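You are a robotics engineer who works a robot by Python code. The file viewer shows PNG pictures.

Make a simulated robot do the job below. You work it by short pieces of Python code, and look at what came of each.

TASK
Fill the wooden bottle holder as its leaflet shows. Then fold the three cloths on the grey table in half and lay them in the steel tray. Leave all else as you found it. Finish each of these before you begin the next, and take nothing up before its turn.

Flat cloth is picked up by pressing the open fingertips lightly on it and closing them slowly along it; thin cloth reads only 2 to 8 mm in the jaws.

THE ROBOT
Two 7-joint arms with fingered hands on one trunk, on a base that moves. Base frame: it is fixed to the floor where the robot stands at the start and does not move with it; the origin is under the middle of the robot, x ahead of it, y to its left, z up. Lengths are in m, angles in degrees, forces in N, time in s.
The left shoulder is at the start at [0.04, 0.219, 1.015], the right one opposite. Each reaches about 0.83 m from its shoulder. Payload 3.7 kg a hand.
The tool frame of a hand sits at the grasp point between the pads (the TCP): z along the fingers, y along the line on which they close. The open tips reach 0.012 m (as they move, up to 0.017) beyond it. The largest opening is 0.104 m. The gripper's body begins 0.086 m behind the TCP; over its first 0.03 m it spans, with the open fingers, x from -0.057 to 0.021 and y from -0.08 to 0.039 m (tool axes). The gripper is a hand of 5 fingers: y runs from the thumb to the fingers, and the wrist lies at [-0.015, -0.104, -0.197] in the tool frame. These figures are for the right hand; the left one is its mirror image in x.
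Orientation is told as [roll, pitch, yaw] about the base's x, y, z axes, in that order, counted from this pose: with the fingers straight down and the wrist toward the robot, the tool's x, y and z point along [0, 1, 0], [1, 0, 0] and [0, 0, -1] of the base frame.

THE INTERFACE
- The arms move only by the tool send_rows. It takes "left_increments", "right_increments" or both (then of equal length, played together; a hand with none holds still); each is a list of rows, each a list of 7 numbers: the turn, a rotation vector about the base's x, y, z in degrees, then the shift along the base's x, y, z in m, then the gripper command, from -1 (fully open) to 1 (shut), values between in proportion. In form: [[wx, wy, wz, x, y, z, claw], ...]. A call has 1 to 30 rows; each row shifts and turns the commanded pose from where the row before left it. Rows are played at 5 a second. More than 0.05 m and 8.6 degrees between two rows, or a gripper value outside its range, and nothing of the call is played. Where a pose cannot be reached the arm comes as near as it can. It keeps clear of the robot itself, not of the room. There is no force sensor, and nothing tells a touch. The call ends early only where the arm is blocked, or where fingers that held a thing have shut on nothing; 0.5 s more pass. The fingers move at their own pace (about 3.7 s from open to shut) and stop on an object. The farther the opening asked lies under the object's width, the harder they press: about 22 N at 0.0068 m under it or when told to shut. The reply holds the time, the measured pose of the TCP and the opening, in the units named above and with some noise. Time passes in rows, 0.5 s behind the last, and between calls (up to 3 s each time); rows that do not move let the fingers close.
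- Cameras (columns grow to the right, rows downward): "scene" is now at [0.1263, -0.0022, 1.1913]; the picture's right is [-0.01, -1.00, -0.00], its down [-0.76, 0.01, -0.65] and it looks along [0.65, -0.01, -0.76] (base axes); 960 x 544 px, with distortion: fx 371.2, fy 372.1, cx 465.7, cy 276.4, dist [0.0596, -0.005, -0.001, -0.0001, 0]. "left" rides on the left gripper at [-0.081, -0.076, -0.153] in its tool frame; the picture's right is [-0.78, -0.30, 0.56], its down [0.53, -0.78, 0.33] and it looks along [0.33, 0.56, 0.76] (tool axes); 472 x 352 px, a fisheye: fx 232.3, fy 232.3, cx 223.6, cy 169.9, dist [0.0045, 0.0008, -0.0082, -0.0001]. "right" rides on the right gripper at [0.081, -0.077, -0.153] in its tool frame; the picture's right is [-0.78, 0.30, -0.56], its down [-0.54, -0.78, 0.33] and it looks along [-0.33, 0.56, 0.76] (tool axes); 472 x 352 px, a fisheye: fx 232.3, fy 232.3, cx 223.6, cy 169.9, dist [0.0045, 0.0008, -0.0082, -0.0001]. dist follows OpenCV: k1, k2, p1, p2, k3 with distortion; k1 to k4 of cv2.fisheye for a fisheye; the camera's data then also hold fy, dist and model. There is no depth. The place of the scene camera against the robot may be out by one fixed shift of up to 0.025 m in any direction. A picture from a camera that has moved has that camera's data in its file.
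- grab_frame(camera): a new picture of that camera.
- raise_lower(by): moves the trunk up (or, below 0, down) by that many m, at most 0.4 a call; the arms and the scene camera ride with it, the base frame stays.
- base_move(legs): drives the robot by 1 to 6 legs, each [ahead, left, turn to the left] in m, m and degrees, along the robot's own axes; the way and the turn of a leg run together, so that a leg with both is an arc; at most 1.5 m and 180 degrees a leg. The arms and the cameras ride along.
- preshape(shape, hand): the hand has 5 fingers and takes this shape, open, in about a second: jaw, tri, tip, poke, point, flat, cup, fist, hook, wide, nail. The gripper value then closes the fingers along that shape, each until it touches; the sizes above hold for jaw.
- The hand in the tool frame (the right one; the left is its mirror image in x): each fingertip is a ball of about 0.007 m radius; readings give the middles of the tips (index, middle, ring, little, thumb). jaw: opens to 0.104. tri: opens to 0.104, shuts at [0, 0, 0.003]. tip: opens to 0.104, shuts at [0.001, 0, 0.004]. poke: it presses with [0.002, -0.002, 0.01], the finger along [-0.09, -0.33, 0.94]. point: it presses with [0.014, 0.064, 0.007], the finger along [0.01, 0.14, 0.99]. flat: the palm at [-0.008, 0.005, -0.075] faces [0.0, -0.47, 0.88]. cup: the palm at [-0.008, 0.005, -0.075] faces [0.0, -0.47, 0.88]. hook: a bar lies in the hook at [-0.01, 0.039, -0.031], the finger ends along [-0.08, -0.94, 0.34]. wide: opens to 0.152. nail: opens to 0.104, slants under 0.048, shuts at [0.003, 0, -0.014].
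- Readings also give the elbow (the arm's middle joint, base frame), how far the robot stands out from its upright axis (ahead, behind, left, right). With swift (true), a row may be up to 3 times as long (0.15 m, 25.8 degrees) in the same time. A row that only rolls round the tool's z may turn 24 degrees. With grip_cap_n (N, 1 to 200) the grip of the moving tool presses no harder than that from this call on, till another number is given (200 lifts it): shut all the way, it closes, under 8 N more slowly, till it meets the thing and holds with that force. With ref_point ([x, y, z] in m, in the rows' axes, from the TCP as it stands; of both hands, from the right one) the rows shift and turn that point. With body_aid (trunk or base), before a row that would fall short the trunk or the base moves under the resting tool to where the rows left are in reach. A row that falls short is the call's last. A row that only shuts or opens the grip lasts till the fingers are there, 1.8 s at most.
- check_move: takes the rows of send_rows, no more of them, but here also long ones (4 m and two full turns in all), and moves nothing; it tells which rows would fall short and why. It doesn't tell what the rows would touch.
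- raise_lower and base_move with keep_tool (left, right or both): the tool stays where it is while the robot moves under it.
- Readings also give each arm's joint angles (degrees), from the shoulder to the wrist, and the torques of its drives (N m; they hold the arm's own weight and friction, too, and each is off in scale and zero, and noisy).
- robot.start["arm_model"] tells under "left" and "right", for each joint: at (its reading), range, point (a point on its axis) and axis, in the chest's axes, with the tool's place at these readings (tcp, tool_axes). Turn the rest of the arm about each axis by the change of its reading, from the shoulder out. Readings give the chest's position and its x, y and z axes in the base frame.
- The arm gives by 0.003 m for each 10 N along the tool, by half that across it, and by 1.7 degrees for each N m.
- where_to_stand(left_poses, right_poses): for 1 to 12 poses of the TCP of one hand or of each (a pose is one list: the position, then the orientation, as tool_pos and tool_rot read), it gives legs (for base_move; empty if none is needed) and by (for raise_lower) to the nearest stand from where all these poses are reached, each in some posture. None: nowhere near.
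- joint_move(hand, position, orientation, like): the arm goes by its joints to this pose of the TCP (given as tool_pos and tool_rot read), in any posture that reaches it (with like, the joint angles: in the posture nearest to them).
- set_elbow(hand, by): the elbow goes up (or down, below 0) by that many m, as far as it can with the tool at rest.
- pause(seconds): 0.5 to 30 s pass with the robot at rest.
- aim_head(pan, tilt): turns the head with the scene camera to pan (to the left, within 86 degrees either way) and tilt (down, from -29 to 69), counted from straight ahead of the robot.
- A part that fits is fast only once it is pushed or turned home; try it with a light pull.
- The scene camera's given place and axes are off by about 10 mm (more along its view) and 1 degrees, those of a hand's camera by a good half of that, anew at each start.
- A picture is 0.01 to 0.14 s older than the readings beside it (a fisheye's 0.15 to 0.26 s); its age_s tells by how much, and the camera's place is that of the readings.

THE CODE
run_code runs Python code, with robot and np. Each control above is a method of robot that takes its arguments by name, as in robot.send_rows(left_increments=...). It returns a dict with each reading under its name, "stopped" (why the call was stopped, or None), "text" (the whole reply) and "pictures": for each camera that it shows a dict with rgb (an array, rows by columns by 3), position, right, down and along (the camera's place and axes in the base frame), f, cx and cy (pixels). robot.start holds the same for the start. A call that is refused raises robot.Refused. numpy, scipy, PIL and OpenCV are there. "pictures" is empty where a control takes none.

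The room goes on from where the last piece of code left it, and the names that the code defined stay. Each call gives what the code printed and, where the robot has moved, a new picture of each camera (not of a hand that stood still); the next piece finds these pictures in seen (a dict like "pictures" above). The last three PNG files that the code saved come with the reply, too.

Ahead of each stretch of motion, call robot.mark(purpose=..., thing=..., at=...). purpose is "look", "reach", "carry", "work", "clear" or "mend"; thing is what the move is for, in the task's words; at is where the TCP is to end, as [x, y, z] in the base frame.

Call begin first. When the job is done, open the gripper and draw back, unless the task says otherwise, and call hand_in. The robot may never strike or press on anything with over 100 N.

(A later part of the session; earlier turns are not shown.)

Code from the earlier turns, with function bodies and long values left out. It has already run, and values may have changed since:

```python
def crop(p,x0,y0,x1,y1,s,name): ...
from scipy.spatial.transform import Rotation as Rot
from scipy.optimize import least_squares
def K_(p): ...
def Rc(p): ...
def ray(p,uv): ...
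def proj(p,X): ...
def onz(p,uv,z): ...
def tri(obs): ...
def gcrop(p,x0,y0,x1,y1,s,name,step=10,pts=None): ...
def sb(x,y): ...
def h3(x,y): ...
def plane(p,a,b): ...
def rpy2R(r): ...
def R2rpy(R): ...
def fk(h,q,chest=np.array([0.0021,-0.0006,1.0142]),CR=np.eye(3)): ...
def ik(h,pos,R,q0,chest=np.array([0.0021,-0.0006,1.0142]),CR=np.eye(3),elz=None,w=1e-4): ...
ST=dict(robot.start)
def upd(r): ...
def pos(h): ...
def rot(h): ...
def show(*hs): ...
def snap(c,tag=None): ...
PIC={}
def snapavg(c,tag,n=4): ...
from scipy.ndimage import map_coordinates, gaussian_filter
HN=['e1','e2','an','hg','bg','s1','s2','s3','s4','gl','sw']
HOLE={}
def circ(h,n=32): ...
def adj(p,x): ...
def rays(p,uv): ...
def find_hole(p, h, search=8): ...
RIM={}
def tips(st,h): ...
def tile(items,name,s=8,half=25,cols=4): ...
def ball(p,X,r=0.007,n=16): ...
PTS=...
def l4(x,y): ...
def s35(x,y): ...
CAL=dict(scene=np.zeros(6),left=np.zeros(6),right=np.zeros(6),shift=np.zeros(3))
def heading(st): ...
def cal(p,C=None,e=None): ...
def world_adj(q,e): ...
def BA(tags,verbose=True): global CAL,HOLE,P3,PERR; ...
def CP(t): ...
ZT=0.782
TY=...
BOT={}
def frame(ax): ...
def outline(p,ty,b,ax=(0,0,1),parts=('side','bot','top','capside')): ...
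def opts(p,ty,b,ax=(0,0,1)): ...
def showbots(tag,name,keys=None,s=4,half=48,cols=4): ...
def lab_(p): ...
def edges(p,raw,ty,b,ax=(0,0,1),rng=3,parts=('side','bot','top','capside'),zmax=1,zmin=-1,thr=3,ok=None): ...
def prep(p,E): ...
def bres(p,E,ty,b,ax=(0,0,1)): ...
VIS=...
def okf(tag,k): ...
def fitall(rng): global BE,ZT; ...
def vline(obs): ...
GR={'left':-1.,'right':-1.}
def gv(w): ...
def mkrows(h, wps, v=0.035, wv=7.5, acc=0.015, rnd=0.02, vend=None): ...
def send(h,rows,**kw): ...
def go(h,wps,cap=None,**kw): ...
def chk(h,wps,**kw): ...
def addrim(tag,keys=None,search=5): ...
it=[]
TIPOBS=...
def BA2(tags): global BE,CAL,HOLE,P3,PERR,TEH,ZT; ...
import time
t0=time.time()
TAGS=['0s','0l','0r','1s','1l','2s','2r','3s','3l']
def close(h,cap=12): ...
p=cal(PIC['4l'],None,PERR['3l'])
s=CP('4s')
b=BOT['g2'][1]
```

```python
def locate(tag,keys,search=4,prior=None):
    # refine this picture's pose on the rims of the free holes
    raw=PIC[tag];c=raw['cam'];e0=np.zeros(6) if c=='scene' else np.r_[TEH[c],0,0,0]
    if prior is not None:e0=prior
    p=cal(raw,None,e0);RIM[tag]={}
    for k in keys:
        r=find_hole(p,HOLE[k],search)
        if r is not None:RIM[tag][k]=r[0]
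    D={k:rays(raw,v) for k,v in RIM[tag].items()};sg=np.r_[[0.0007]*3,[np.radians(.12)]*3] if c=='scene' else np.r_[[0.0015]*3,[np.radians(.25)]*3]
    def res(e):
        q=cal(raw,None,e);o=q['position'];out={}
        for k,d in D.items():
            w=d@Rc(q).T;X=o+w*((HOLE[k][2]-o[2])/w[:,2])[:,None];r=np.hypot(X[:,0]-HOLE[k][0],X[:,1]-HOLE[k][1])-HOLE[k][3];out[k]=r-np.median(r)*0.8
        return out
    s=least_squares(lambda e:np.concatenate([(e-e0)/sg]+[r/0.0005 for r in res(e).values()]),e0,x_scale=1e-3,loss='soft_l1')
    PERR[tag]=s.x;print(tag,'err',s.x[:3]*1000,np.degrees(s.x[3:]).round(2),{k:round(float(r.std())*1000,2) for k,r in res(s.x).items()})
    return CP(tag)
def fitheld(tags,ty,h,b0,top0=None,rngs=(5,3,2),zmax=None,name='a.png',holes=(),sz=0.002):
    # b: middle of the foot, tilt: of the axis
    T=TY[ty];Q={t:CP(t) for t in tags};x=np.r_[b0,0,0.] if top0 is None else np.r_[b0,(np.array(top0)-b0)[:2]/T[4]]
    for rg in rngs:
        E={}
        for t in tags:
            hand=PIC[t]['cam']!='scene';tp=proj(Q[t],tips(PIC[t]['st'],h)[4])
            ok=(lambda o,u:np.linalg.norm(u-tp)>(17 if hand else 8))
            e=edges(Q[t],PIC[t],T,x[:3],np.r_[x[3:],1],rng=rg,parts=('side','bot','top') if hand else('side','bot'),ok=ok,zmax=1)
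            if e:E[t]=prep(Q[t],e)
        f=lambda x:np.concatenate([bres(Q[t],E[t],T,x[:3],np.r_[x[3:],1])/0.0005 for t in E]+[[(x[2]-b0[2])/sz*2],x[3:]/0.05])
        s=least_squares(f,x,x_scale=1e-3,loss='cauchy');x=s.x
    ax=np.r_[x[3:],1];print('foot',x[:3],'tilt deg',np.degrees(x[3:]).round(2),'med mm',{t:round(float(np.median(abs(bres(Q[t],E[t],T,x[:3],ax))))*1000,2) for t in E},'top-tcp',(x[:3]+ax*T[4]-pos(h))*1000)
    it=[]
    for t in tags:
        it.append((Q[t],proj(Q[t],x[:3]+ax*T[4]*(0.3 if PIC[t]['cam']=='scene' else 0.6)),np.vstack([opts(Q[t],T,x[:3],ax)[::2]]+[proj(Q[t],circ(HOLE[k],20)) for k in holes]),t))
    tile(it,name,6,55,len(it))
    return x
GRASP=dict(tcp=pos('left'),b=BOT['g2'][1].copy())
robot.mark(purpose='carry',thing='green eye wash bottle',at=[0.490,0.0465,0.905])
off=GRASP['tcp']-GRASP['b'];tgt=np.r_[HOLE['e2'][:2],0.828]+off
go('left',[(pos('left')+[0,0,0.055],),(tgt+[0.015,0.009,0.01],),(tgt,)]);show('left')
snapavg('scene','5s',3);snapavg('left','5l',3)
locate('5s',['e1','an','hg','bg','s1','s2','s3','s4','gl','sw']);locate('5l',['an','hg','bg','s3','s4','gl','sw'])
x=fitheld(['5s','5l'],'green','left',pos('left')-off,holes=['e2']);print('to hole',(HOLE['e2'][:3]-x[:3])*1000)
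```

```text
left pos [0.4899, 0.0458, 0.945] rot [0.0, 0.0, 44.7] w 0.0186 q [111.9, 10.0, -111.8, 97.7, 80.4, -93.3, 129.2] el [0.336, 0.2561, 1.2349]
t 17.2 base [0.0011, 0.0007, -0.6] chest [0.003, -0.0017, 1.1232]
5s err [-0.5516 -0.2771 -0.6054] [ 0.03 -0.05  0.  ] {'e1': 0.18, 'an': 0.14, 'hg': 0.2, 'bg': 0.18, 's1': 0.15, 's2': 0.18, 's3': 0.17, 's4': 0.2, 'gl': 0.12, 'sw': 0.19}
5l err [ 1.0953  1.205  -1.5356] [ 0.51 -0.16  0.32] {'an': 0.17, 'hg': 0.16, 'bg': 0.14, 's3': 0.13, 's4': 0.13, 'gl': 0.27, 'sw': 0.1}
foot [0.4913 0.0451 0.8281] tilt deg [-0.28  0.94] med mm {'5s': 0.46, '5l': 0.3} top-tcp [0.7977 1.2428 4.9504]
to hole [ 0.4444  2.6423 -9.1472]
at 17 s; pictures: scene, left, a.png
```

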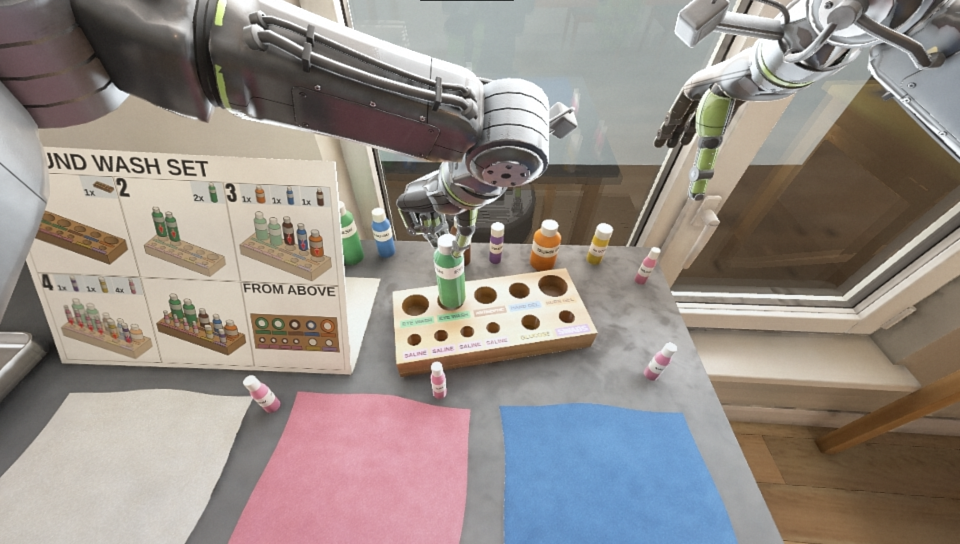

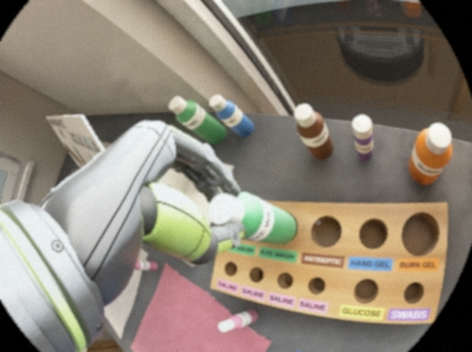

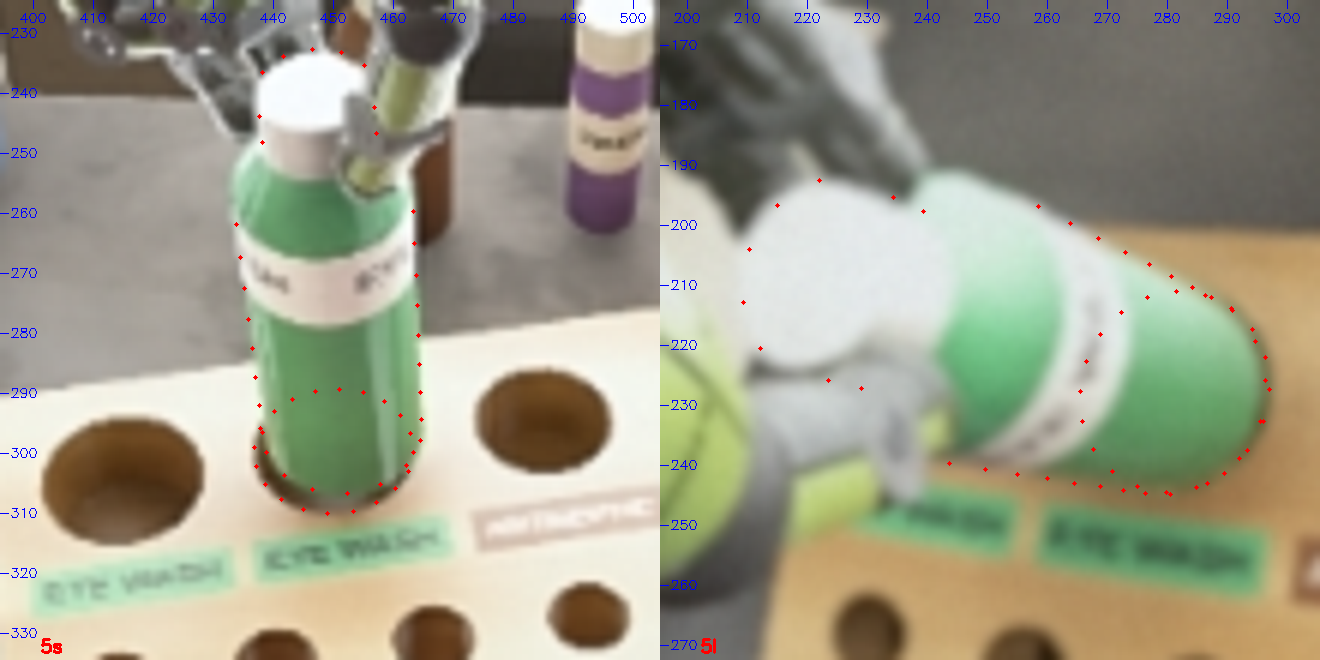

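```python
def cedges(p,raw,ty,b,ax,rng,ok):
    # edges of the coloured lower body: where the hue leaves the bottle's own
    O=[o for o in outline(p,ty,b,ax,('side','bot'))];rgb=raw['rgb'].astype(float)+8
    C=rgb/rgb.sum(2,keepdims=True);Hh,W=C.shape[:2];axn=frame(ax)[2]
    S=lambda P:np.stack([map_coordinates(C[...,i],[P[...,1],P[...,0]],order=1,mode='nearest') for i in range(3)],-1)
    O=[o for o in O if o[3]<0.45*ty[1]]
    X=np.array([o[1] for o in O]);U=proj(p,X);tv=np.array([axn if o[0]=='side' else np.cross(axn,o[2]) for o in O])
    T=proj(p,X+1e-4*tv)-U;T/=np.linalg.norm(T,axis=1)[:,None];N=np.stack([T[:,1],-T[:,0]],1)
    c=proj(p,b+axn*0.2*ty[1]);N*=np.sign(((U-c)*N).sum(1))[:,None]
    t=np.arange(-rng-1,rng+1.01,0.25);out=[]
    for i,o in enumerate(O):
        if not ok(o,U[i]):continue
        P=U[i]+t[:,None]*N[i];V=sum(S(P+s*T[i]) for s in(-.7,0,.7))/3
        d=V[-3:].mean(0)-V[:3].mean(0);n=np.linalg.norm(d)
        if n<0.025:continue
        g=(V-V[:3].mean(0))@d/n**2;j=np.argmax(g>0.5)
        if j==0:continue
        out.append((o[0],U[i]+N[i]*(t[j-1]+0.25*(0.5-g[j-1])/(g[j]-g[j-1]))))
    return out
def fitheld2(tags,ty,h,x0,name='a.png',holes=(),sz=0.001,rngs=(3,2)):
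    T=TY[ty];Q={t:CP(t) for t in tags};x=np.r_[x0,np.zeros(2*len(tags))];b0=x0[:3].copy()
    for rg in rngs:
        E={};E2={}
        for t in tags:
            hand=PIC[t]['cam']!='scene';tp=proj(Q[t],tips(PIC[t]['st'],h)[4]);ax=np.r_[x[3:5],1]
            ok=(lambda o,u:np.linalg.norm(u-tp)>(17 if hand else 8))
            e=cedges(Q[t],PIC[t],T,x[:3],ax,rg,ok)
            if e:E[t]=prep(Q[t],e)
            e=edges(Q[t],PIC[t],T,x[:3],ax,rng=rg,parts=('side','top'),ok=ok,zmin=0.5*T[1])
            if e:E2[t]=prep(Q[t],e)
        def f(x):
            ax=np.r_[x[3:5],1];r=[[(x[2]-b0[2])/sz*2],x[3:5]/0.05,x[5:]/0.0005]
            for i,t in enumerate(tags):
                if t in E:r.append((bres(Q[t],E[t],T,x[:3],ax)-x[5+2*i]+0.0004)/0.0004)
                if t in E2:r.append((bres(Q[t],E2[t],T,x[:3],ax)-x[6+2*i])/0.0006)
            return np.concatenate(r)
        x=least_squares(f,x,x_scale=1e-3,loss='cauchy').x
    ax=np.r_[x[3:5],1];print('foot',x[:3],'tilt',np.degrees(x[3:5]).round(2),'bias',(x[5:]*1000).round(2),'sd',{t:(len(E[t][0]),round(float(np.std(bres(Q[t],E[t],T,x[:3],ax)))*1000,2)) for t in E},'top-tcp',((x[:3]+ax*T[4]-pos(h))*1000).round(1))
    it=[(Q[t],proj(Q[t],x[:3]+ax*T[4]*(0.3 if PIC[t]['cam']=='scene' else 0.5)),np.vstack([e[t][2] for e in(E,E2) if t in e]),t) for t in tags]
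    tile(it,name,6,55,len(it));return x[:5]
x=fitheld2(['5s','5l'],'green','left',x);print('to hole',(HOLE['e2'][:3]-x[:3])*1000)
```

```text
foot [0.4924 0.0444 0.826 ] tilt [-0.8   1.55] bias [-0.26  0.28 -0.46 -0.06] sd {'5s': (27, 0.7), '5l': (27, 0.23)} top-tcp [0.8 1.9 2.9]
to hole [-0.6102  3.3375 -7.1017]
at 17 s; pictures: a.png
```

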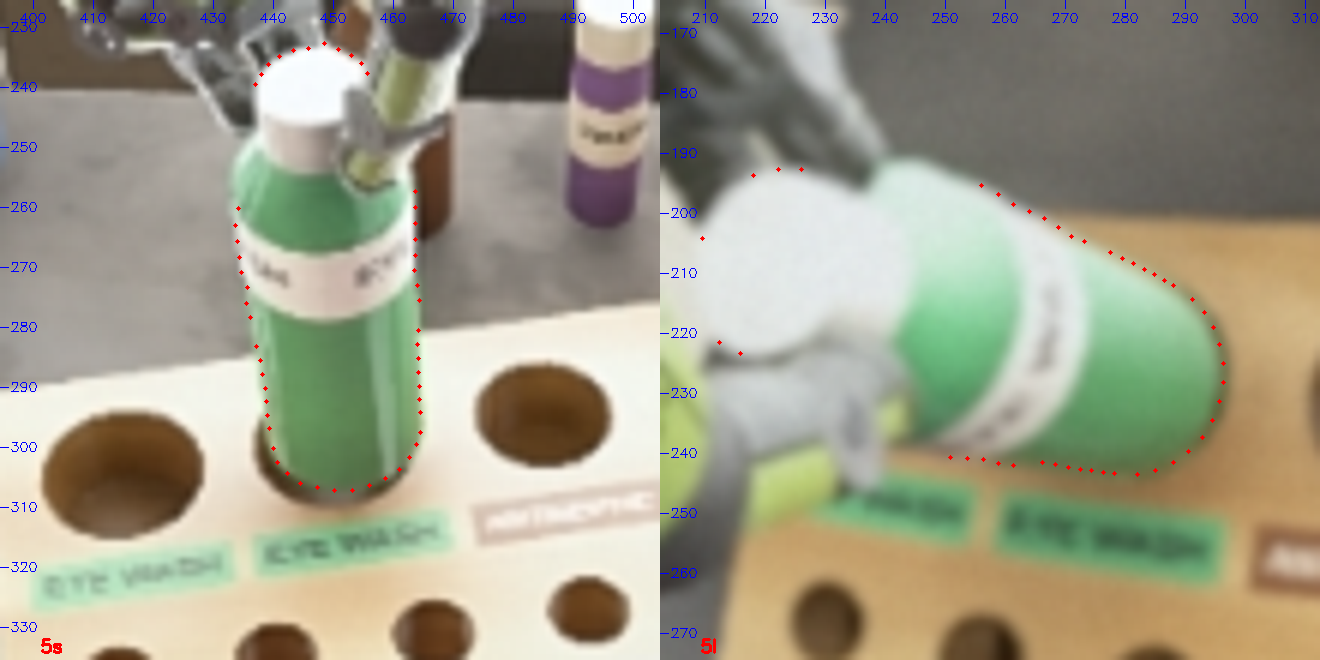

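```python
def floorz(p,uv,k):
    o,d=ray(p,uv);c=o[:2]-HOLE[k][:2];a=d[:2]@d[:2];b=2*c@d[:2];cc=c@c-(HOLE[k][3]+.0003)**2
    return (o+d*(-b+np.sqrt(b*b-4*a*cc))/(2*a))[2]
print(floorz(CP('5s'),(416.5,305.3),'e1'),floorz(CP('0r'),h3(203,509),'bg'),floorz(CP('0s'),(386,251.5),'e1'))
def align_rows(h,x,hole,dz,n=2):
    # stand the bottle upright and put its foot on the hole's axis, then sink by dz
    ax=np.r_[x[3:5],1];ax/=np.linalg.norm(ax);w=np.cross(ax,[0,0,1.]);Rw=Rot.from_rotvec(w)
    foot=pos(h)+Rw.apply(x[:3]-pos(h));d=np.r_[HOLE[hole][:2]-foot[:2],0]
    return [[*np.degrees(w)/n,*(d/n+[0,0,-dz/n]),GR[h]] for _ in range(n)]
xm=x.copy();xm[:2]=[0.4921,0.0446];xm[3:]=np.radians([-0.6,1.35])
rows=align_rows('left',xm,'e2',0.002)+[[0,0,0,0,0,-0.004,1]]+[[0,0,0,0,0,-0.006,1]]*2
print(np.array(rows));send('left',[[float(v) for v in r] for r in rows]);show('left');print(ST['left_joint torques'])
snapavg('scene','6s',2);snapavg('left','6l',2)
locate('6s',['e1','an','hg','bg','s1','s2','s3','s4','gl','sw']);locate('6l',['an','hg','bg','s3','s4','gl','sw'],prior=PERR['5l'])
def showin(tags,ty,foot,name='a.png',hole=None):
    it=[]
    for t in tags:
        p=CP(t);it.append((p,proj(p,foot+[0,0,TY[ty][4]*.55]),opts(p,TY[ty],foot)[::2],t))
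    tile(it,name,6,55,len(it))
showin(['6s','6l'],'green',np.r_[HOLE['e2'][:2],0.827-0.018])
```

```text
0.7889023648453937 0.7945911051546104 0.7910382735080594
[[ 0.6748  0.2999 -0.      0.0004  0.0001 -0.001   1.    ]
 [ 0.6748  0.2999 -0.      0.0004  0.0001 -0.001   1.    ]
 [ 0.      0.      0.      0.      0.     -0.004   1.    ]
 [ 0.      0.      0.      0.      0.     -0.006   1.    ]
 [ 0.      0.      0.      0.      0.     -0.006   1.    ]]
left pos [0.4907, 0.0469, 0.9268] rot [1.4, -0.4, 44.7] w 0.0186 q [109.9, 8.8, -113.1, 96.6, 79.2, -93.2, 129.2] el [0.34, 0.2498, 1.2238]
t 18.5 base [0.0011, 0.0007, -0.6] chest [0.0032, -0.0016, 1.1233]
[17.71, 0.63, 5.62, -1.58, -0.51, -0.35, 0.05]
6s err [-0.5125 -0.0884 -0.4003] [ 0.03 -0.04 -0.01] {'e1': 0.18, 'an': 0.17, 'hg': 0.2, 'bg': 0.2, 's1': 0.15, 's2': 0.17, 's3': 0.17, 's4': 0.2, 'gl': 0.12, 'sw': 0.18}
6l err [0.411  0.2398 1.1334] [ 0.54 -0.09  0.36] {'an': 0.17, 'hg': 0.11, 'bg': 0.1, 's3': 0.11, 's4': 0.11, 'gl': 0.14, 'sw': 0.12}
at 19 s; pictures: scene, left, a.png
```

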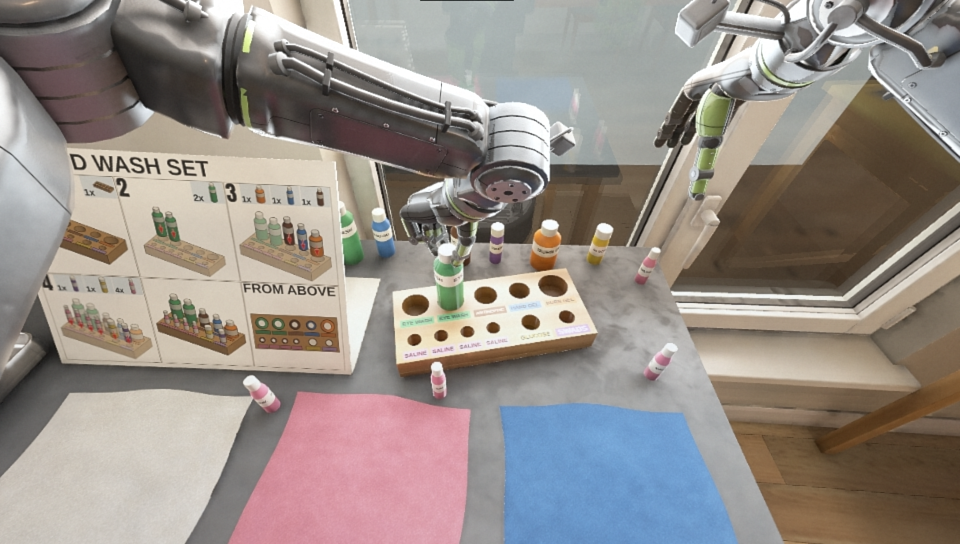

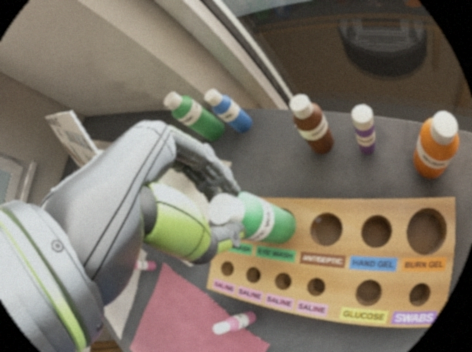

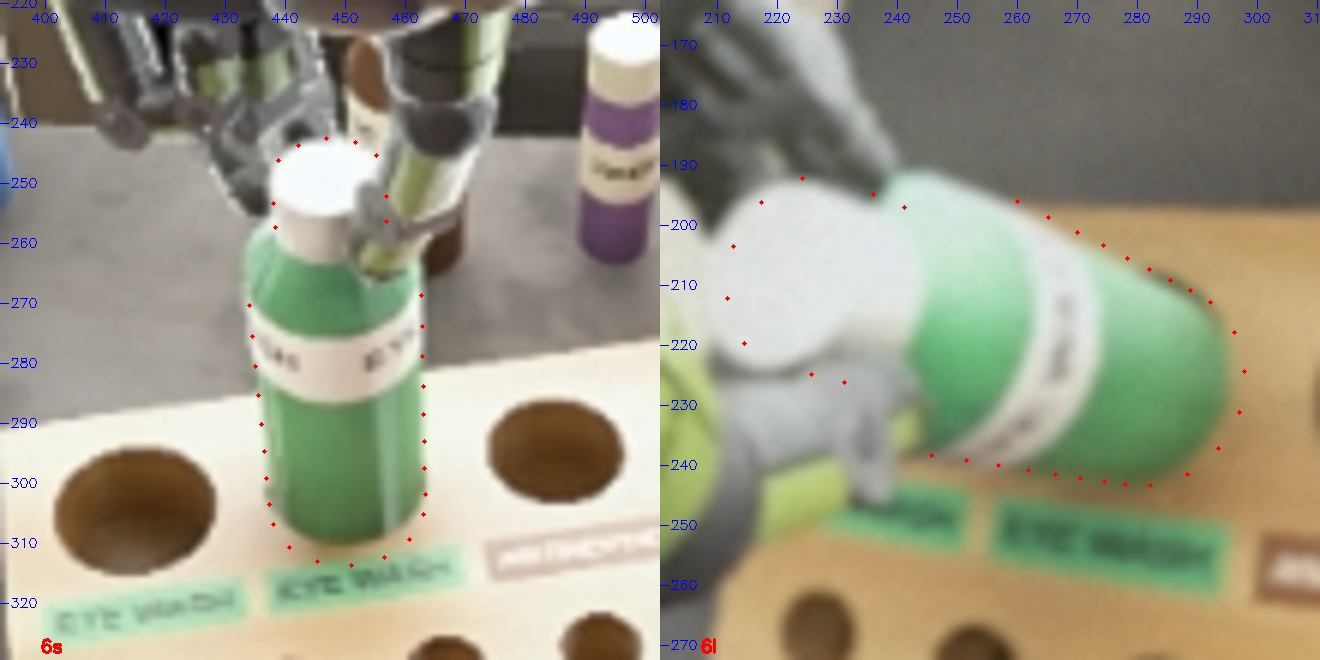

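```python
def openh(h,w): return send(h,[[0,0,0,0,0,0,gv(w)]])
send('left',[[0,0,0,0,0,-0.008,1],[0,0,0,0,0,-0.007,1],[0,0,0,0,0,-0.004,1]]);show('left');print(ST['left_joint torques'])
robot.mark(purpose='clear',thing='green eye wash bottle',at=[0.491,0.047,0.945])
openh('left',0.048);show('left')
def seg(a,b,r,n=6): return [np.r_[np.array(a)*(1-t)+np.array(b)*t,r] for t in np.linspace(0,1,n)]
HM=np.array(seg([-.015,-.104,-.197],[-.015,-.055,-.132],.04,4)+seg([-.038,-.035,-.115],[-.042,.025,-.075],.017)+seg([.002,-.035,-.115],[.004,.025,-.075],.017)+seg([-.04,.03,-.07],[-.04,.02,-.04],.012,3)
 +seg([.006,.03,-.07],[.008,.048,-.035],.01,4)+seg([-.011,.03,-.07],[-.01,.048,-.035],.01,4)+seg([.008,.048,-.035],[.009,.033,.004],.009,4)+seg([-.01,.048,-.035],[-.009,.033,.004],.009,4)
 +seg([0,-.035,-.09],[0,-.05,-.04],.017,4)+seg([0,-.05,-.04],[0,-.033,.002],.01,4)+seg([-.015,-.09,-.175],[.085,-.09,-.165],.015,4)+[[.085,-.085,-.165,.028]])
LA=np.array([0.376,0.185,0.78]);LB=np.array([0.5234,0.185,1.042])
def dleaf(P):
    u=(LB-LA);L=np.linalg.norm(u);u=u/L;t=np.clip((P-LA)@u,0,L);Y=np.clip(P[:,1],0.183,0.61);C=LA+t[:,None]*u;C[:,1]=Y;return np.linalg.norm(P-C,axis=1)
def sim(h,rows,every=1):
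    p=pos(h);R=rot(h);q=np.array(ST[h+'_joint angles']);ch=np.array(ST['chest position']);CR=np.array(ST['chest axes']).T;M=HM.copy()
    if h=='left':M[:,0]*=-1
    for i,r in enumerate(rows):
        p=p+r[3:6];R=Rot.from_rotvec(np.radians(r[:3])).as_matrix()@R
        q,e,a,J=ik(h,p,R,q,ch,CR);W=p+M[:,:3]@R.T
        FA=np.array(seg(J[3],J[5],.045,12)+seg(J[3],J[3],.065,1))
        if i%every==0 or i==len(rows)-1: print(i,p.round(3),'q',q.round(0),'el',J[3].round(2),'err %.3f hand %.3f arm %.3f maxx %.3f'%(e,(dleaf(W)-M[:,3]).min(),(dleaf(FA[:,:3])-FA[:,3]).min(),(W[:,0]+M[:,3]).max()))
W=[(pos('left')+[0,0,0.035],),([0.62,0.13,0.945],[0,0,92]),([0.622,0.21,0.935],[0,0,97]),([0.621,0.246,0.925],[0,0,97]),([0.621,0.246,0.897],)]
sim('left',mkrows('left',W));chk('left',W)
```

```text
left pos [0.4909, 0.0467, 0.9094] rot [1.4, -0.5, 44.7] w 0.0186 q [107.9, 8.4, -114.1, 96.4, 77.5, -92.4, 130.5] el [0.3439, 0.2469, 1.2129]
t 19.4 base [0.0011, 0.0007, -0.6] chest [0.0029, -0.0016, 1.1233]
[15.61, 0.18, 4.94, -1.56, -0.28, -0.34, -0.03]
left pos [0.4905, 0.0467, 0.9079] rot [1.4, -0.4, 44.7] w 0.0478 q [107.8, 8.4, -114.1, 96.4, 77.5, -92.3, 130.6] el [0.3439, 0.2469, 1.2129]
t 20.9 base [0.0011, 0.0007, -0.6] chest [0.003, -0.0015, 1.1233]
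0 [0.49  0.047 0.923] q [ 109.    9. -113.   96.   79.  -93.  129.] el [0.34 0.25 1.22] err 0.000 hand 0.075 arm 0.162 maxx 0.541
1 [0.497 0.051 0.941] q [ 110.    9. -112.   94.   81.  -95.  128.] el [0.34 0.25 1.23] err 0.000 hand 0.072 arm 0.167 maxx 0.546
2 [0.517 0.063 0.943] q [ 110.    8. -113.   88.   82.  -96.  129.] el [0.34 0.25 1.22] err 0.000 hand 0.060 arm 0.156 maxx 0.566
3 [0.537 0.077 0.944] q [ 108.    7. -113.   80.   84.  -98.  130.] el [0.34 0.24 1.22] err 0.000 hand 0.049 arm 0.143 maxx 0.601
4 [0.557 0.09  0.944] q [ 107.    6. -114.   72.   85. -100.  130.] el [0.35 0.23 1.21] err 0.000 hand 0.041 arm 0.131 maxx 0.636
5 [0.578 0.103 0.944] q [ 105.    4. -114.   62.   86. -102.  129.] el [0.35 0.22 1.2 ] err 0.000 hand 0.037 arm 0.119 maxx 0.669
6 [0.598 0.116 0.945] q [ 102.    0. -115.   50.   87. -103.  127.] el [0.35 0.2  1.18] err 0.000 hand 0.040 arm 0.109 maxx 0.702
7 [0.616 0.132 0.944] q [  99.   -4. -116.   34.   87. -105.  124.] el [0.35 0.18 1.17] err 0.000 hand 0.044 arm 0.100 maxx 0.731
8 [0.621 0.162 0.941] q [  99.   -1. -116.   34.   87. -105.  123.] el [0.36 0.19 1.16] err 0.000 hand 0.042 arm 0.084 maxx 0.739
9 [0.622 0.196 0.937] q [  99.    3. -117.   37.   86. -104.  124.] el [0.36 0.22 1.17] err 0.000 hand 0.043 arm 0.068 maxx 0.743
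10 [0.621 0.23  0.929] q [  99.    8. -117.   41.   86. -102.  124.] el [0.35 0.25 1.17] err 0.000 hand 0.045 arm 0.055 maxx 0.744
11 [0.621 0.246 0.912] q [  98.   10. -118.   42.   85. -100.  125.] el [0.35 0.26 1.16] err 0.000 hand 0.049 arm 0.039 maxx 0.744
12 [0.621 0.246 0.897] q [  97.   10. -118.   42.   85.  -99.  125.] el [0.36 0.26 1.15] err 0.000 hand 0.050 arm 0.027 maxx 0.744
every row is in reach
left fingertips at the last pose, as now bent (base frame): [[0.626, 0.278, 0.893], [0.609, 0.276, 0.893], [0.597, 0.236, 0.954], [0.585, 0.233, 0.96], [0.625, 0.214, 0.894]]
at 21 s; pictures: scene, left
```

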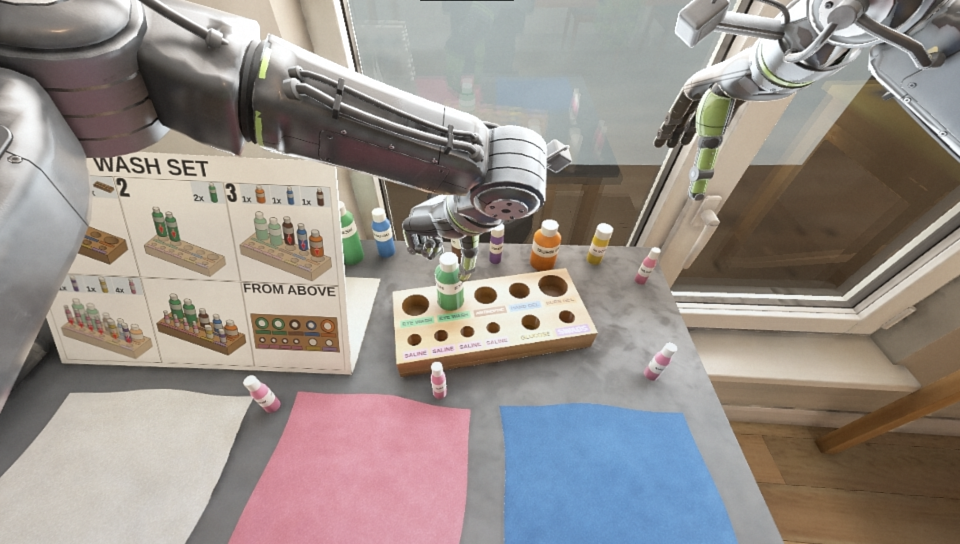

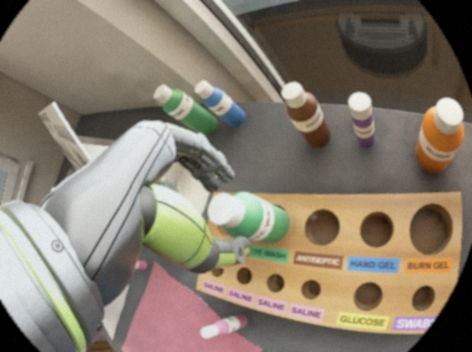

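```python
ZF=0.7925
robot.mark(purpose='reach',thing='green eye wash bottle',at=[0.620,0.246,0.897])
W=[(pos('left')+[0,0,0.035],),([0.615,0.13,0.945],[0,0,78]),([0.621,0.21,0.935],[0,0,87]),([0.6203,0.246,0.925],[0,0,87],0.05)]
go('left',W);show('left')
snapavg('scene','7s',2);snapavg('left','7l',3)
def relbot(tag,k,others=(),name='a.png'):
    # where the bottle stands in this hand's own reckoning (table height kept)
    c=PIC[tag]['cam'];p=cal(PIC[tag],None,np.r_[0,0,TEH[c][2],0,0,0]);out={};pts=[]
    tp=proj(p,tips(PIC[tag]['st'],c)[[0,1,4]])
    for kk in (k,)+tuple(others):
        T=TY[BOT[kk][0]];b=BOT[kk][1]-np.r_[TEH[c][:2],0]
        for rg in(5,3,2):
            E=prep(p,edges(p,PIC[tag],T,b,rng=rg,ok=lambda o,u:np.linalg.norm(tp-u,axis=1).min()>12))
            s=least_squares(lambda x:np.r_[bres(p,E,T,x)/0.0005,(x[2]-ZT)/0.001],b,x_scale=1e-3,loss='cauchy');b=s.x
        out[kk]=b;pts.append(opts(p,T,b));print(kk,b,'vs map',((b-BOT[kk][1])*1000).round(1),'med',round(float(np.median(abs(s.fun)))*.5,2))
    tile([(p,proj(p,out[k]+[0,0,.05]),np.vstack(pts),tag)],name,5,70,1);return out[k]
b=relbot('7l','g1',['blue'])
```

```text
left pos [0.6207, 0.2467, 0.9253] rot [0.1, -0.3, 87.3] w 0.0494 q [102.0, 14.9, -118.3, 53.4, 82.9, -97.2, 121.7] el [0.346, 0.283, 1.1791]
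t 23.7 base [0.0011, 0.0007, -0.6] chest [0.0031, -0.0008, 1.123]
g1 [0.6211 0.2473 0.7792] vs map [ 0.3  0.2 -1.3] med 0.1
blue [0.6389 0.1849 0.7808] vs map [0.7 0.4 0.3] med 0.17
at 24 s; pictures: scene, left, a.png
```

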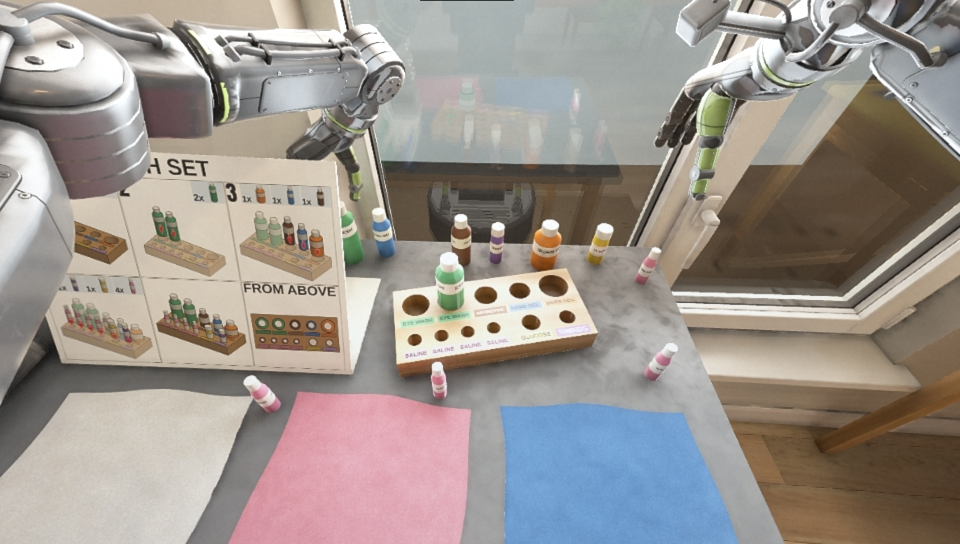

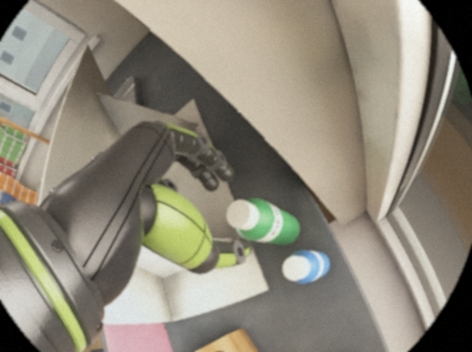

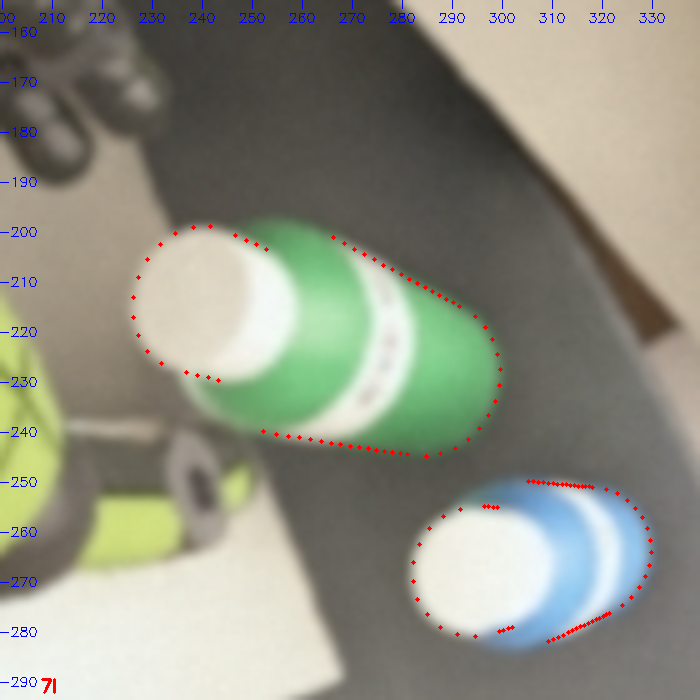

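```python
go('left',[([0.6208,0.2463,0.8975],[0,0,87],0.05)],acc=0.008)
close('left',12);show('left')
GRASP=dict(tcp=pos('left'),b=BOT['g1'][1].copy())
tgt=np.r_[HOLE['e1'][:2]+[-0.0012,-0.0005],0.945]
W=[(pos('left')+[0,0,0.115],),([0.605,0.135,1.012],[0,0,70]),(tgt+[0.02,0.002,0.02],[0,0,32]),(tgt,[0,0,30])]
sim('left',mkrows('left',W));chk('left',W)
```

```text
grip 0.0178 [[-0.0089  0.0136  0.004 ]
 [ 0.0088  0.0153  0.0041]
 [-0.0012 -0.019   0.0032]]
left pos [0.6207, 0.246, 0.897] rot [0.2, 0.0, 86.8] w 0.0178 q [99.1, 14.9, -118.2, 53.3, 81.6, -95.0, 122.7] el [0.3488, 0.2841, 1.1639]
t 26.5 base [0.0011, 0.0007, -0.6] chest [0.0033, -0.0008, 1.123]
0 [0.621 0.246 0.912] q [ 100.   15. -118.   53.   82.  -96.  122.] el [0.35 0.28 1.17] err 0.000 hand 0.040 arm 0.039 maxx 0.729
1 [0.621 0.246 0.941] q [ 103.   15. -117.   53.   83.  -98.  120.] el [0.35 0.28 1.18] err 0.000 hand 0.041 arm 0.064 maxx 0.729
2 [0.621 0.246 0.976] q [ 106.   14. -117.   52.   84. -101.  117.] el [0.34 0.28 1.2 ] err 0.000 hand 0.041 arm 0.094 maxx 0.729
3 [0.62  0.241 1.005] q [ 108.   13. -116.   50.   84. -103.  115.] el [0.34 0.28 1.21] err 0.000 hand 0.046 arm 0.119 maxx 0.729
4 [0.616 0.214 1.012] q [ 110.   12. -115.   54.   85. -103.  115.] el [0.34 0.27 1.22] err 0.000 hand 0.045 arm 0.128 maxx 0.717
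5 [0.611 0.18  1.012] q [ 110.   11. -114.   57.   85. -102.  115.] el [0.34 0.26 1.22] err 0.000 hand 0.043 arm 0.135 maxx 0.703
6 [0.606 0.147 1.012] q [ 111.    8. -113.   59.   84. -101.  115.] el [0.34 0.25 1.23] err 0.000 hand 0.040 arm 0.144 maxx 0.688
7 [0.591 0.131 1.006] q [ 112.   11. -112.   68.   84.  -99.  116.] el [0.34 0.26 1.23] err 0.000 hand 0.031 arm 0.148 maxx 0.660
8 [0.57  0.125 0.997] q [ 113.   14. -112.   79.   82.  -96.  116.] el [0.33 0.28 1.24] err 0.000 hand 0.019 arm 0.147 maxx 0.624
9 [0.549 0.119 0.987] q [ 114.   18. -112.   88.   80.  -94.  116.] el [0.33 0.3  1.24] err 0.000 hand 0.010 arm 0.149 maxx 0.596
10 [0.529 0.113 0.978] q [ 114.   21. -112.   96.   78.  -91.  116.] el [0.32 0.31 1.24] err 0.000 hand 0.008 arm 0.152 maxx 0.579
11 [0.508 0.107 0.969] q [ 114.   23. -112.  104.   75.  -88.  115.] el [0.32 0.33 1.24] err 0.000 hand 0.015 arm 0.157 maxx 0.562
12 [0.489 0.104 0.955] q [ 114.   24. -112.  110.   73.  -87.  116.] el [0.32 0.33 1.24] err 0.000 hand 0.022 arm 0.160 maxx 0.544
13 [0.478 0.102 0.945] q [ 113.   25. -113.  112.   71.  -87.  118.] el [0.32 0.33 1.23] err 0.000 hand 0.025 arm 0.161 maxx 0.534
every row is in reach
left fingertips at the last pose, as now bent (base frame): [[0.494, 0.102, 0.941], [0.487, 0.118, 0.941], [0.459, 0.121, 1.005], [0.453, 0.13, 1.011], [0.461, 0.093, 0.942]]
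at 26 s; pictures: scene, left
```

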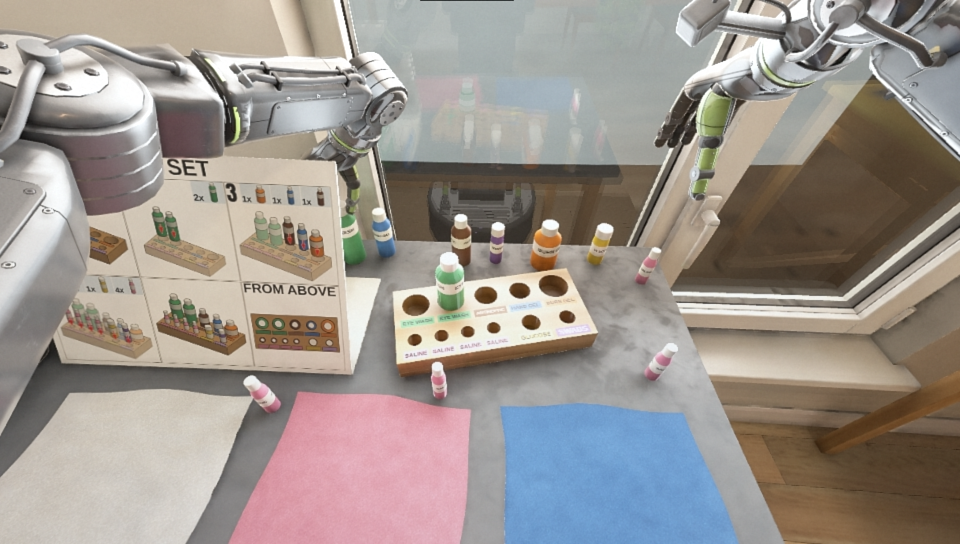

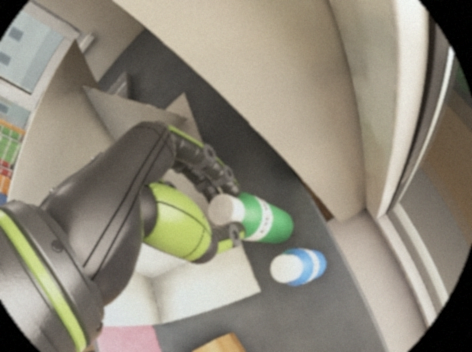

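```python
W=[(pos('left')+[0,0,0.115],),([0.603,0.11,1.012],[0,0,72]),(tgt+[0.025,0.002,0.02],[0,0,55]),(tgt,[0,0,45])]
sim('left',mkrows('left',W),2)
robot.mark(purpose='carry',thing='green eye wash bottle',at=[0.478,0.1025,0.909])
go('left',W);show('left')
def measure(n,h,ty,hole,sfree,hfree,dz):
    snapavg('scene',n+'s',3);snapavg(h,n+h[0],3)
    locate(n+'s',sfree);locate(n+h[0],hfree)
    x0=np.r_[pos(h)+TEH[h]-[0,0,dz],0,0]
    x=fitheld([n+'s',n+h[0]],ty,h,x0[:3],holes=[hole])
    x[2]=x0[2];x=fitheld2([n+'s',n+h[0]],ty,h,x,name='b.png');print('to hole',((HOLE[hole][:3]-x[:3])*1000).round(1));return x
x=measure('8','left','green','e1',['an','hg','bg','s1','s2','s3','s4','gl','sw'],['an','hg','bg','s2','s3','s4','gl','sw'],0.1155)
```

```text
0 [0.621 0.246 0.911] q [ 100.   15. -118.   53.   82.  -96.  122.] el [0.35 0.28 1.17] err 0.000 hand 0.040 arm 0.038 maxx 0.729
2 [0.621 0.246 0.971] q [ 106.   15. -117.   52.   84. -101.  118.] el [0.34 0.28 1.2 ] err 0.000 hand 0.040 arm 0.090 maxx 0.729
4 [0.618 0.222 1.012] q [ 109.   12. -115.   52.   85. -104.  115.] el [0.34 0.27 1.22] err 0.000 hand 0.045 arm 0.126 maxx 0.722
6 [0.609 0.157 1.012] q [ 110.    7. -113.   55.   85. -103.  117.] el [0.34 0.24 1.22] err 0.000 hand 0.040 arm 0.140 maxx 0.701
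8 [0.587 0.109 1.004] q [ 111.    6. -112.   63.   85. -102.  119.] el [0.34 0.23 1.23] err 0.000 hand 0.041 arm 0.154 maxx 0.664
10 [0.528 0.106 0.977] q [ 112.   14. -111.   88.   83.  -99.  127.] el [0.33 0.28 1.24] err 0.000 hand 0.022 arm 0.154 maxx 0.586
12 [0.486 0.103 0.951] q [ 113.   19. -112.  104.   79.  -95.  129.] el [0.33 0.31 1.23] err 0.000 hand 0.031 arm 0.160 maxx 0.534
13 [0.478 0.102 0.945] q [ 112.   20. -112.  107.   77.  -94.  129.] el [0.33 0.31 1.23] err 0.000 hand 0.032 arm 0.161 maxx 0.528
left pos [0.477, 0.1023, 0.9451] rot [-0.2, 0.4, 44.9] w 0.0173 q [113.7, 20.0, -113.6, 107.5, 78.2, -92.2, 129.5] el [0.322, 0.3111, 1.2389]
t 29.7 base [0.0011, 0.0007, -0.6] chest [0.0026, -0.0009, 1.1235]
8s err [-0.4036 -0.124  -0.3697] [ 0.03 -0.03  0.01] {'an': 0.19, 'hg': 0.22, 'bg': 0.18, 's1': 0.11, 's2': 0.16, 's3': 0.16, 's4': 0.17, 'gl': 0.13, 'sw': 0.17}
8l err [5.8659 0.4714 0.2024] [ 0.32 -0.29  1.41] {'an': 0.14, 's2': 0.13, 's3': 0.15, 's4': 0.22}
foot [0.4822 0.1017 0.826 ] tilt deg [-0.67  2.  ] med mm {'8s': 0.73, '8l': 0.19} top-tcp [3.8126 3.6853 2.8048]
foot [0.4824 0.1024 0.8215] tilt [-0.6   1.52] bias [-0.67  0.49  0.46  0.27] sd {'8s': (27, 0.95), '8l': (21, 0.54)} top-tcp [ 4.1  3.3 -1.7]
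to hole [-2.9  0.6 -2.6]
at 30 s; pictures: scene, left, a.png, b.png
```

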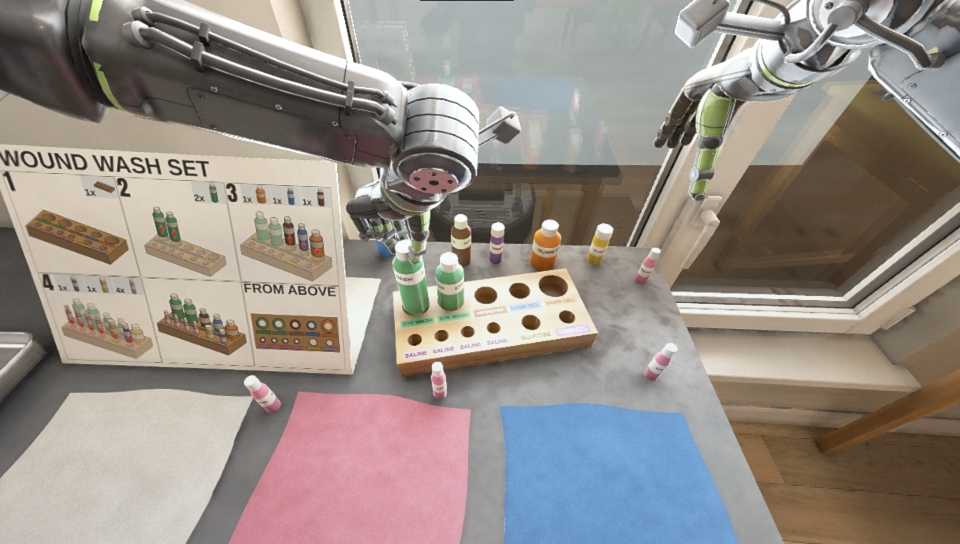

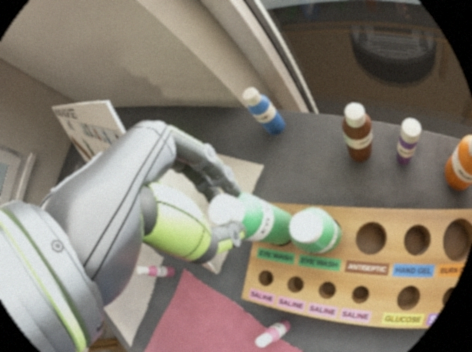

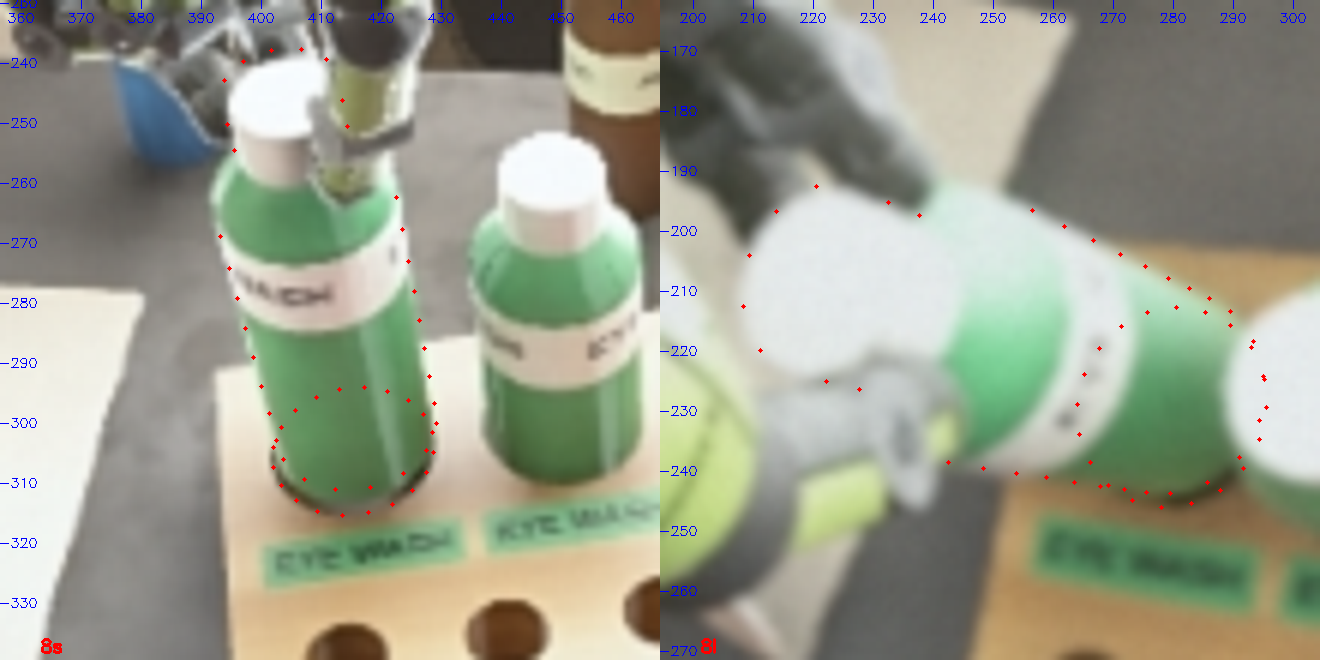

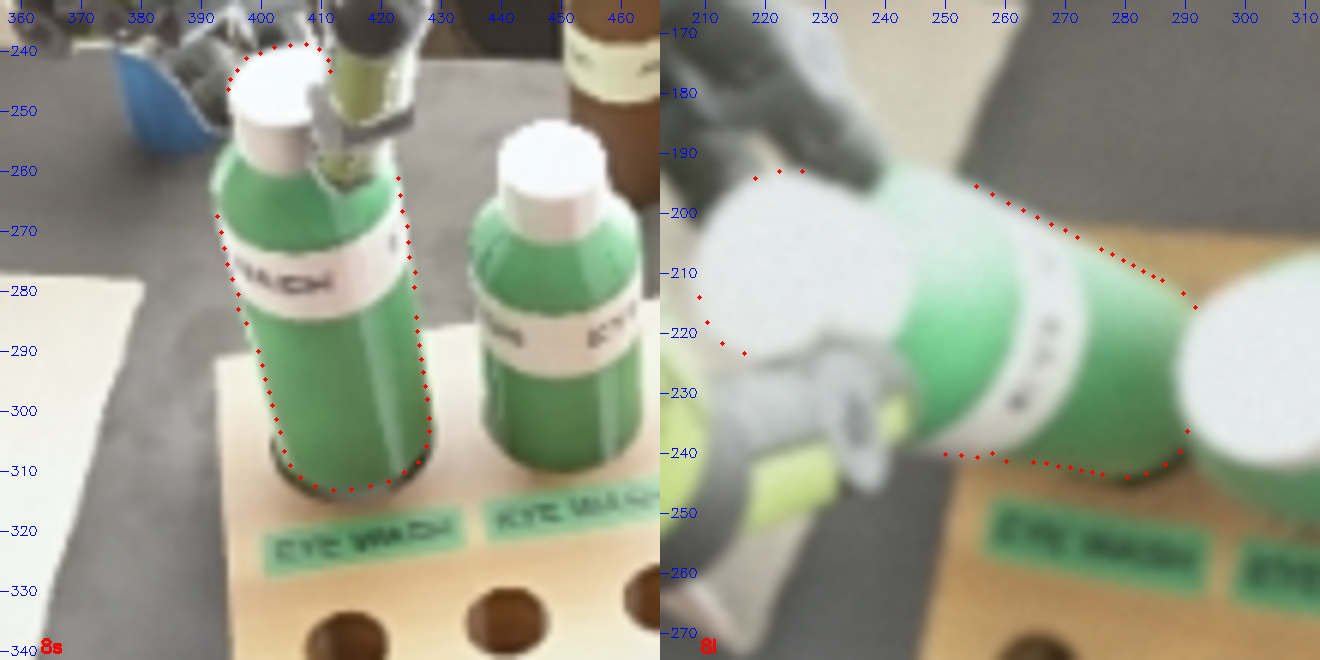

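```python
for i in range(3):
    p=snap('left');print(ST['time_s'],ST['left_tool_pos'],ST['left_tool_rot'],p['position'],p['along'],p['age_s'])
snapavg('scene','8s',3);snapavg('left','8l',4)
locate('8s',['an','hg','bg','s1','s2','s3','s4','gl','sw']);locate('8l',['an','hg','s1','s2','s3','s4','gl'],search=8)
x0=np.r_[pos('left')+PERR['8l'][:3]-[0,0,0.1155],0,0];print(x0)
x=fitheld2(['8s','8l'],'green','left',x0,name='b.png',rngs=(4,3,2));print('to hole',((HOLE['e1'][:3]-x[:3])*1000).round(1))
p=CP('8l');gcrop(p,220,80,472,352,3.5,'a.png',20,np.vstack([opts(p,TY[BOT[k][0]],BOT[k][1])[::2] for k in ('brown','purple','blue')]+[proj(p,circ(HOLE[k],16)) for k in HN]))
```

```text
29.7 [0.477, 0.1023, 0.9451] [-0.2, 0.4, 44.9] [ 0.4808 -0.0081  1.099 ] [ 0.1566  0.6231 -0.7663] 0.199
29.7 [0.477, 0.1023, 0.9451] [-0.2, 0.4, 44.9] [ 0.4808 -0.0081  1.099 ] [ 0.1566  0.6231 -0.7663] 0.199
29.7 [0.477, 0.1023, 0.9451] [-0.2, 0.4, 44.9] [ 0.4808 -0.0081  1.099 ] [ 0.1566  0.6231 -0.7663] 0.199
8s err [-0.4378 -0.1052 -0.4024] [ 0.02 -0.03  0.01] {'an': 0.2, 'hg': 0.22, 'bg': 0.18, 's1': 0.11, 's2': 0.15, 's3': 0.16, 's4': 0.17, 'gl': 0.13, 'sw': 0.17}
8l err [4.9399 0.1897 0.631 ] [ 0.39 -0.51  1.55] {'an': 0.17, 'hg': 0.09, 's1': 0.11, 's2': 0.11, 's3': 0.14, 's4': 0.22, 'gl': 0.09}
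[0.4819 0.1025 0.8302 0.     0.    ]
foot [0.4821 0.1023 0.8189] tilt [-0.27  1.57] bias [-0.68  0.62  0.38 -0.11] sd {'8s': (27, 0.35), '8l': (20, 0.25)} top-tcp [ 4.5  3.4 -4.3]
to hole [-2.6  0.6 -0. ]
at 30 s; pictures: b.png, a.png
```

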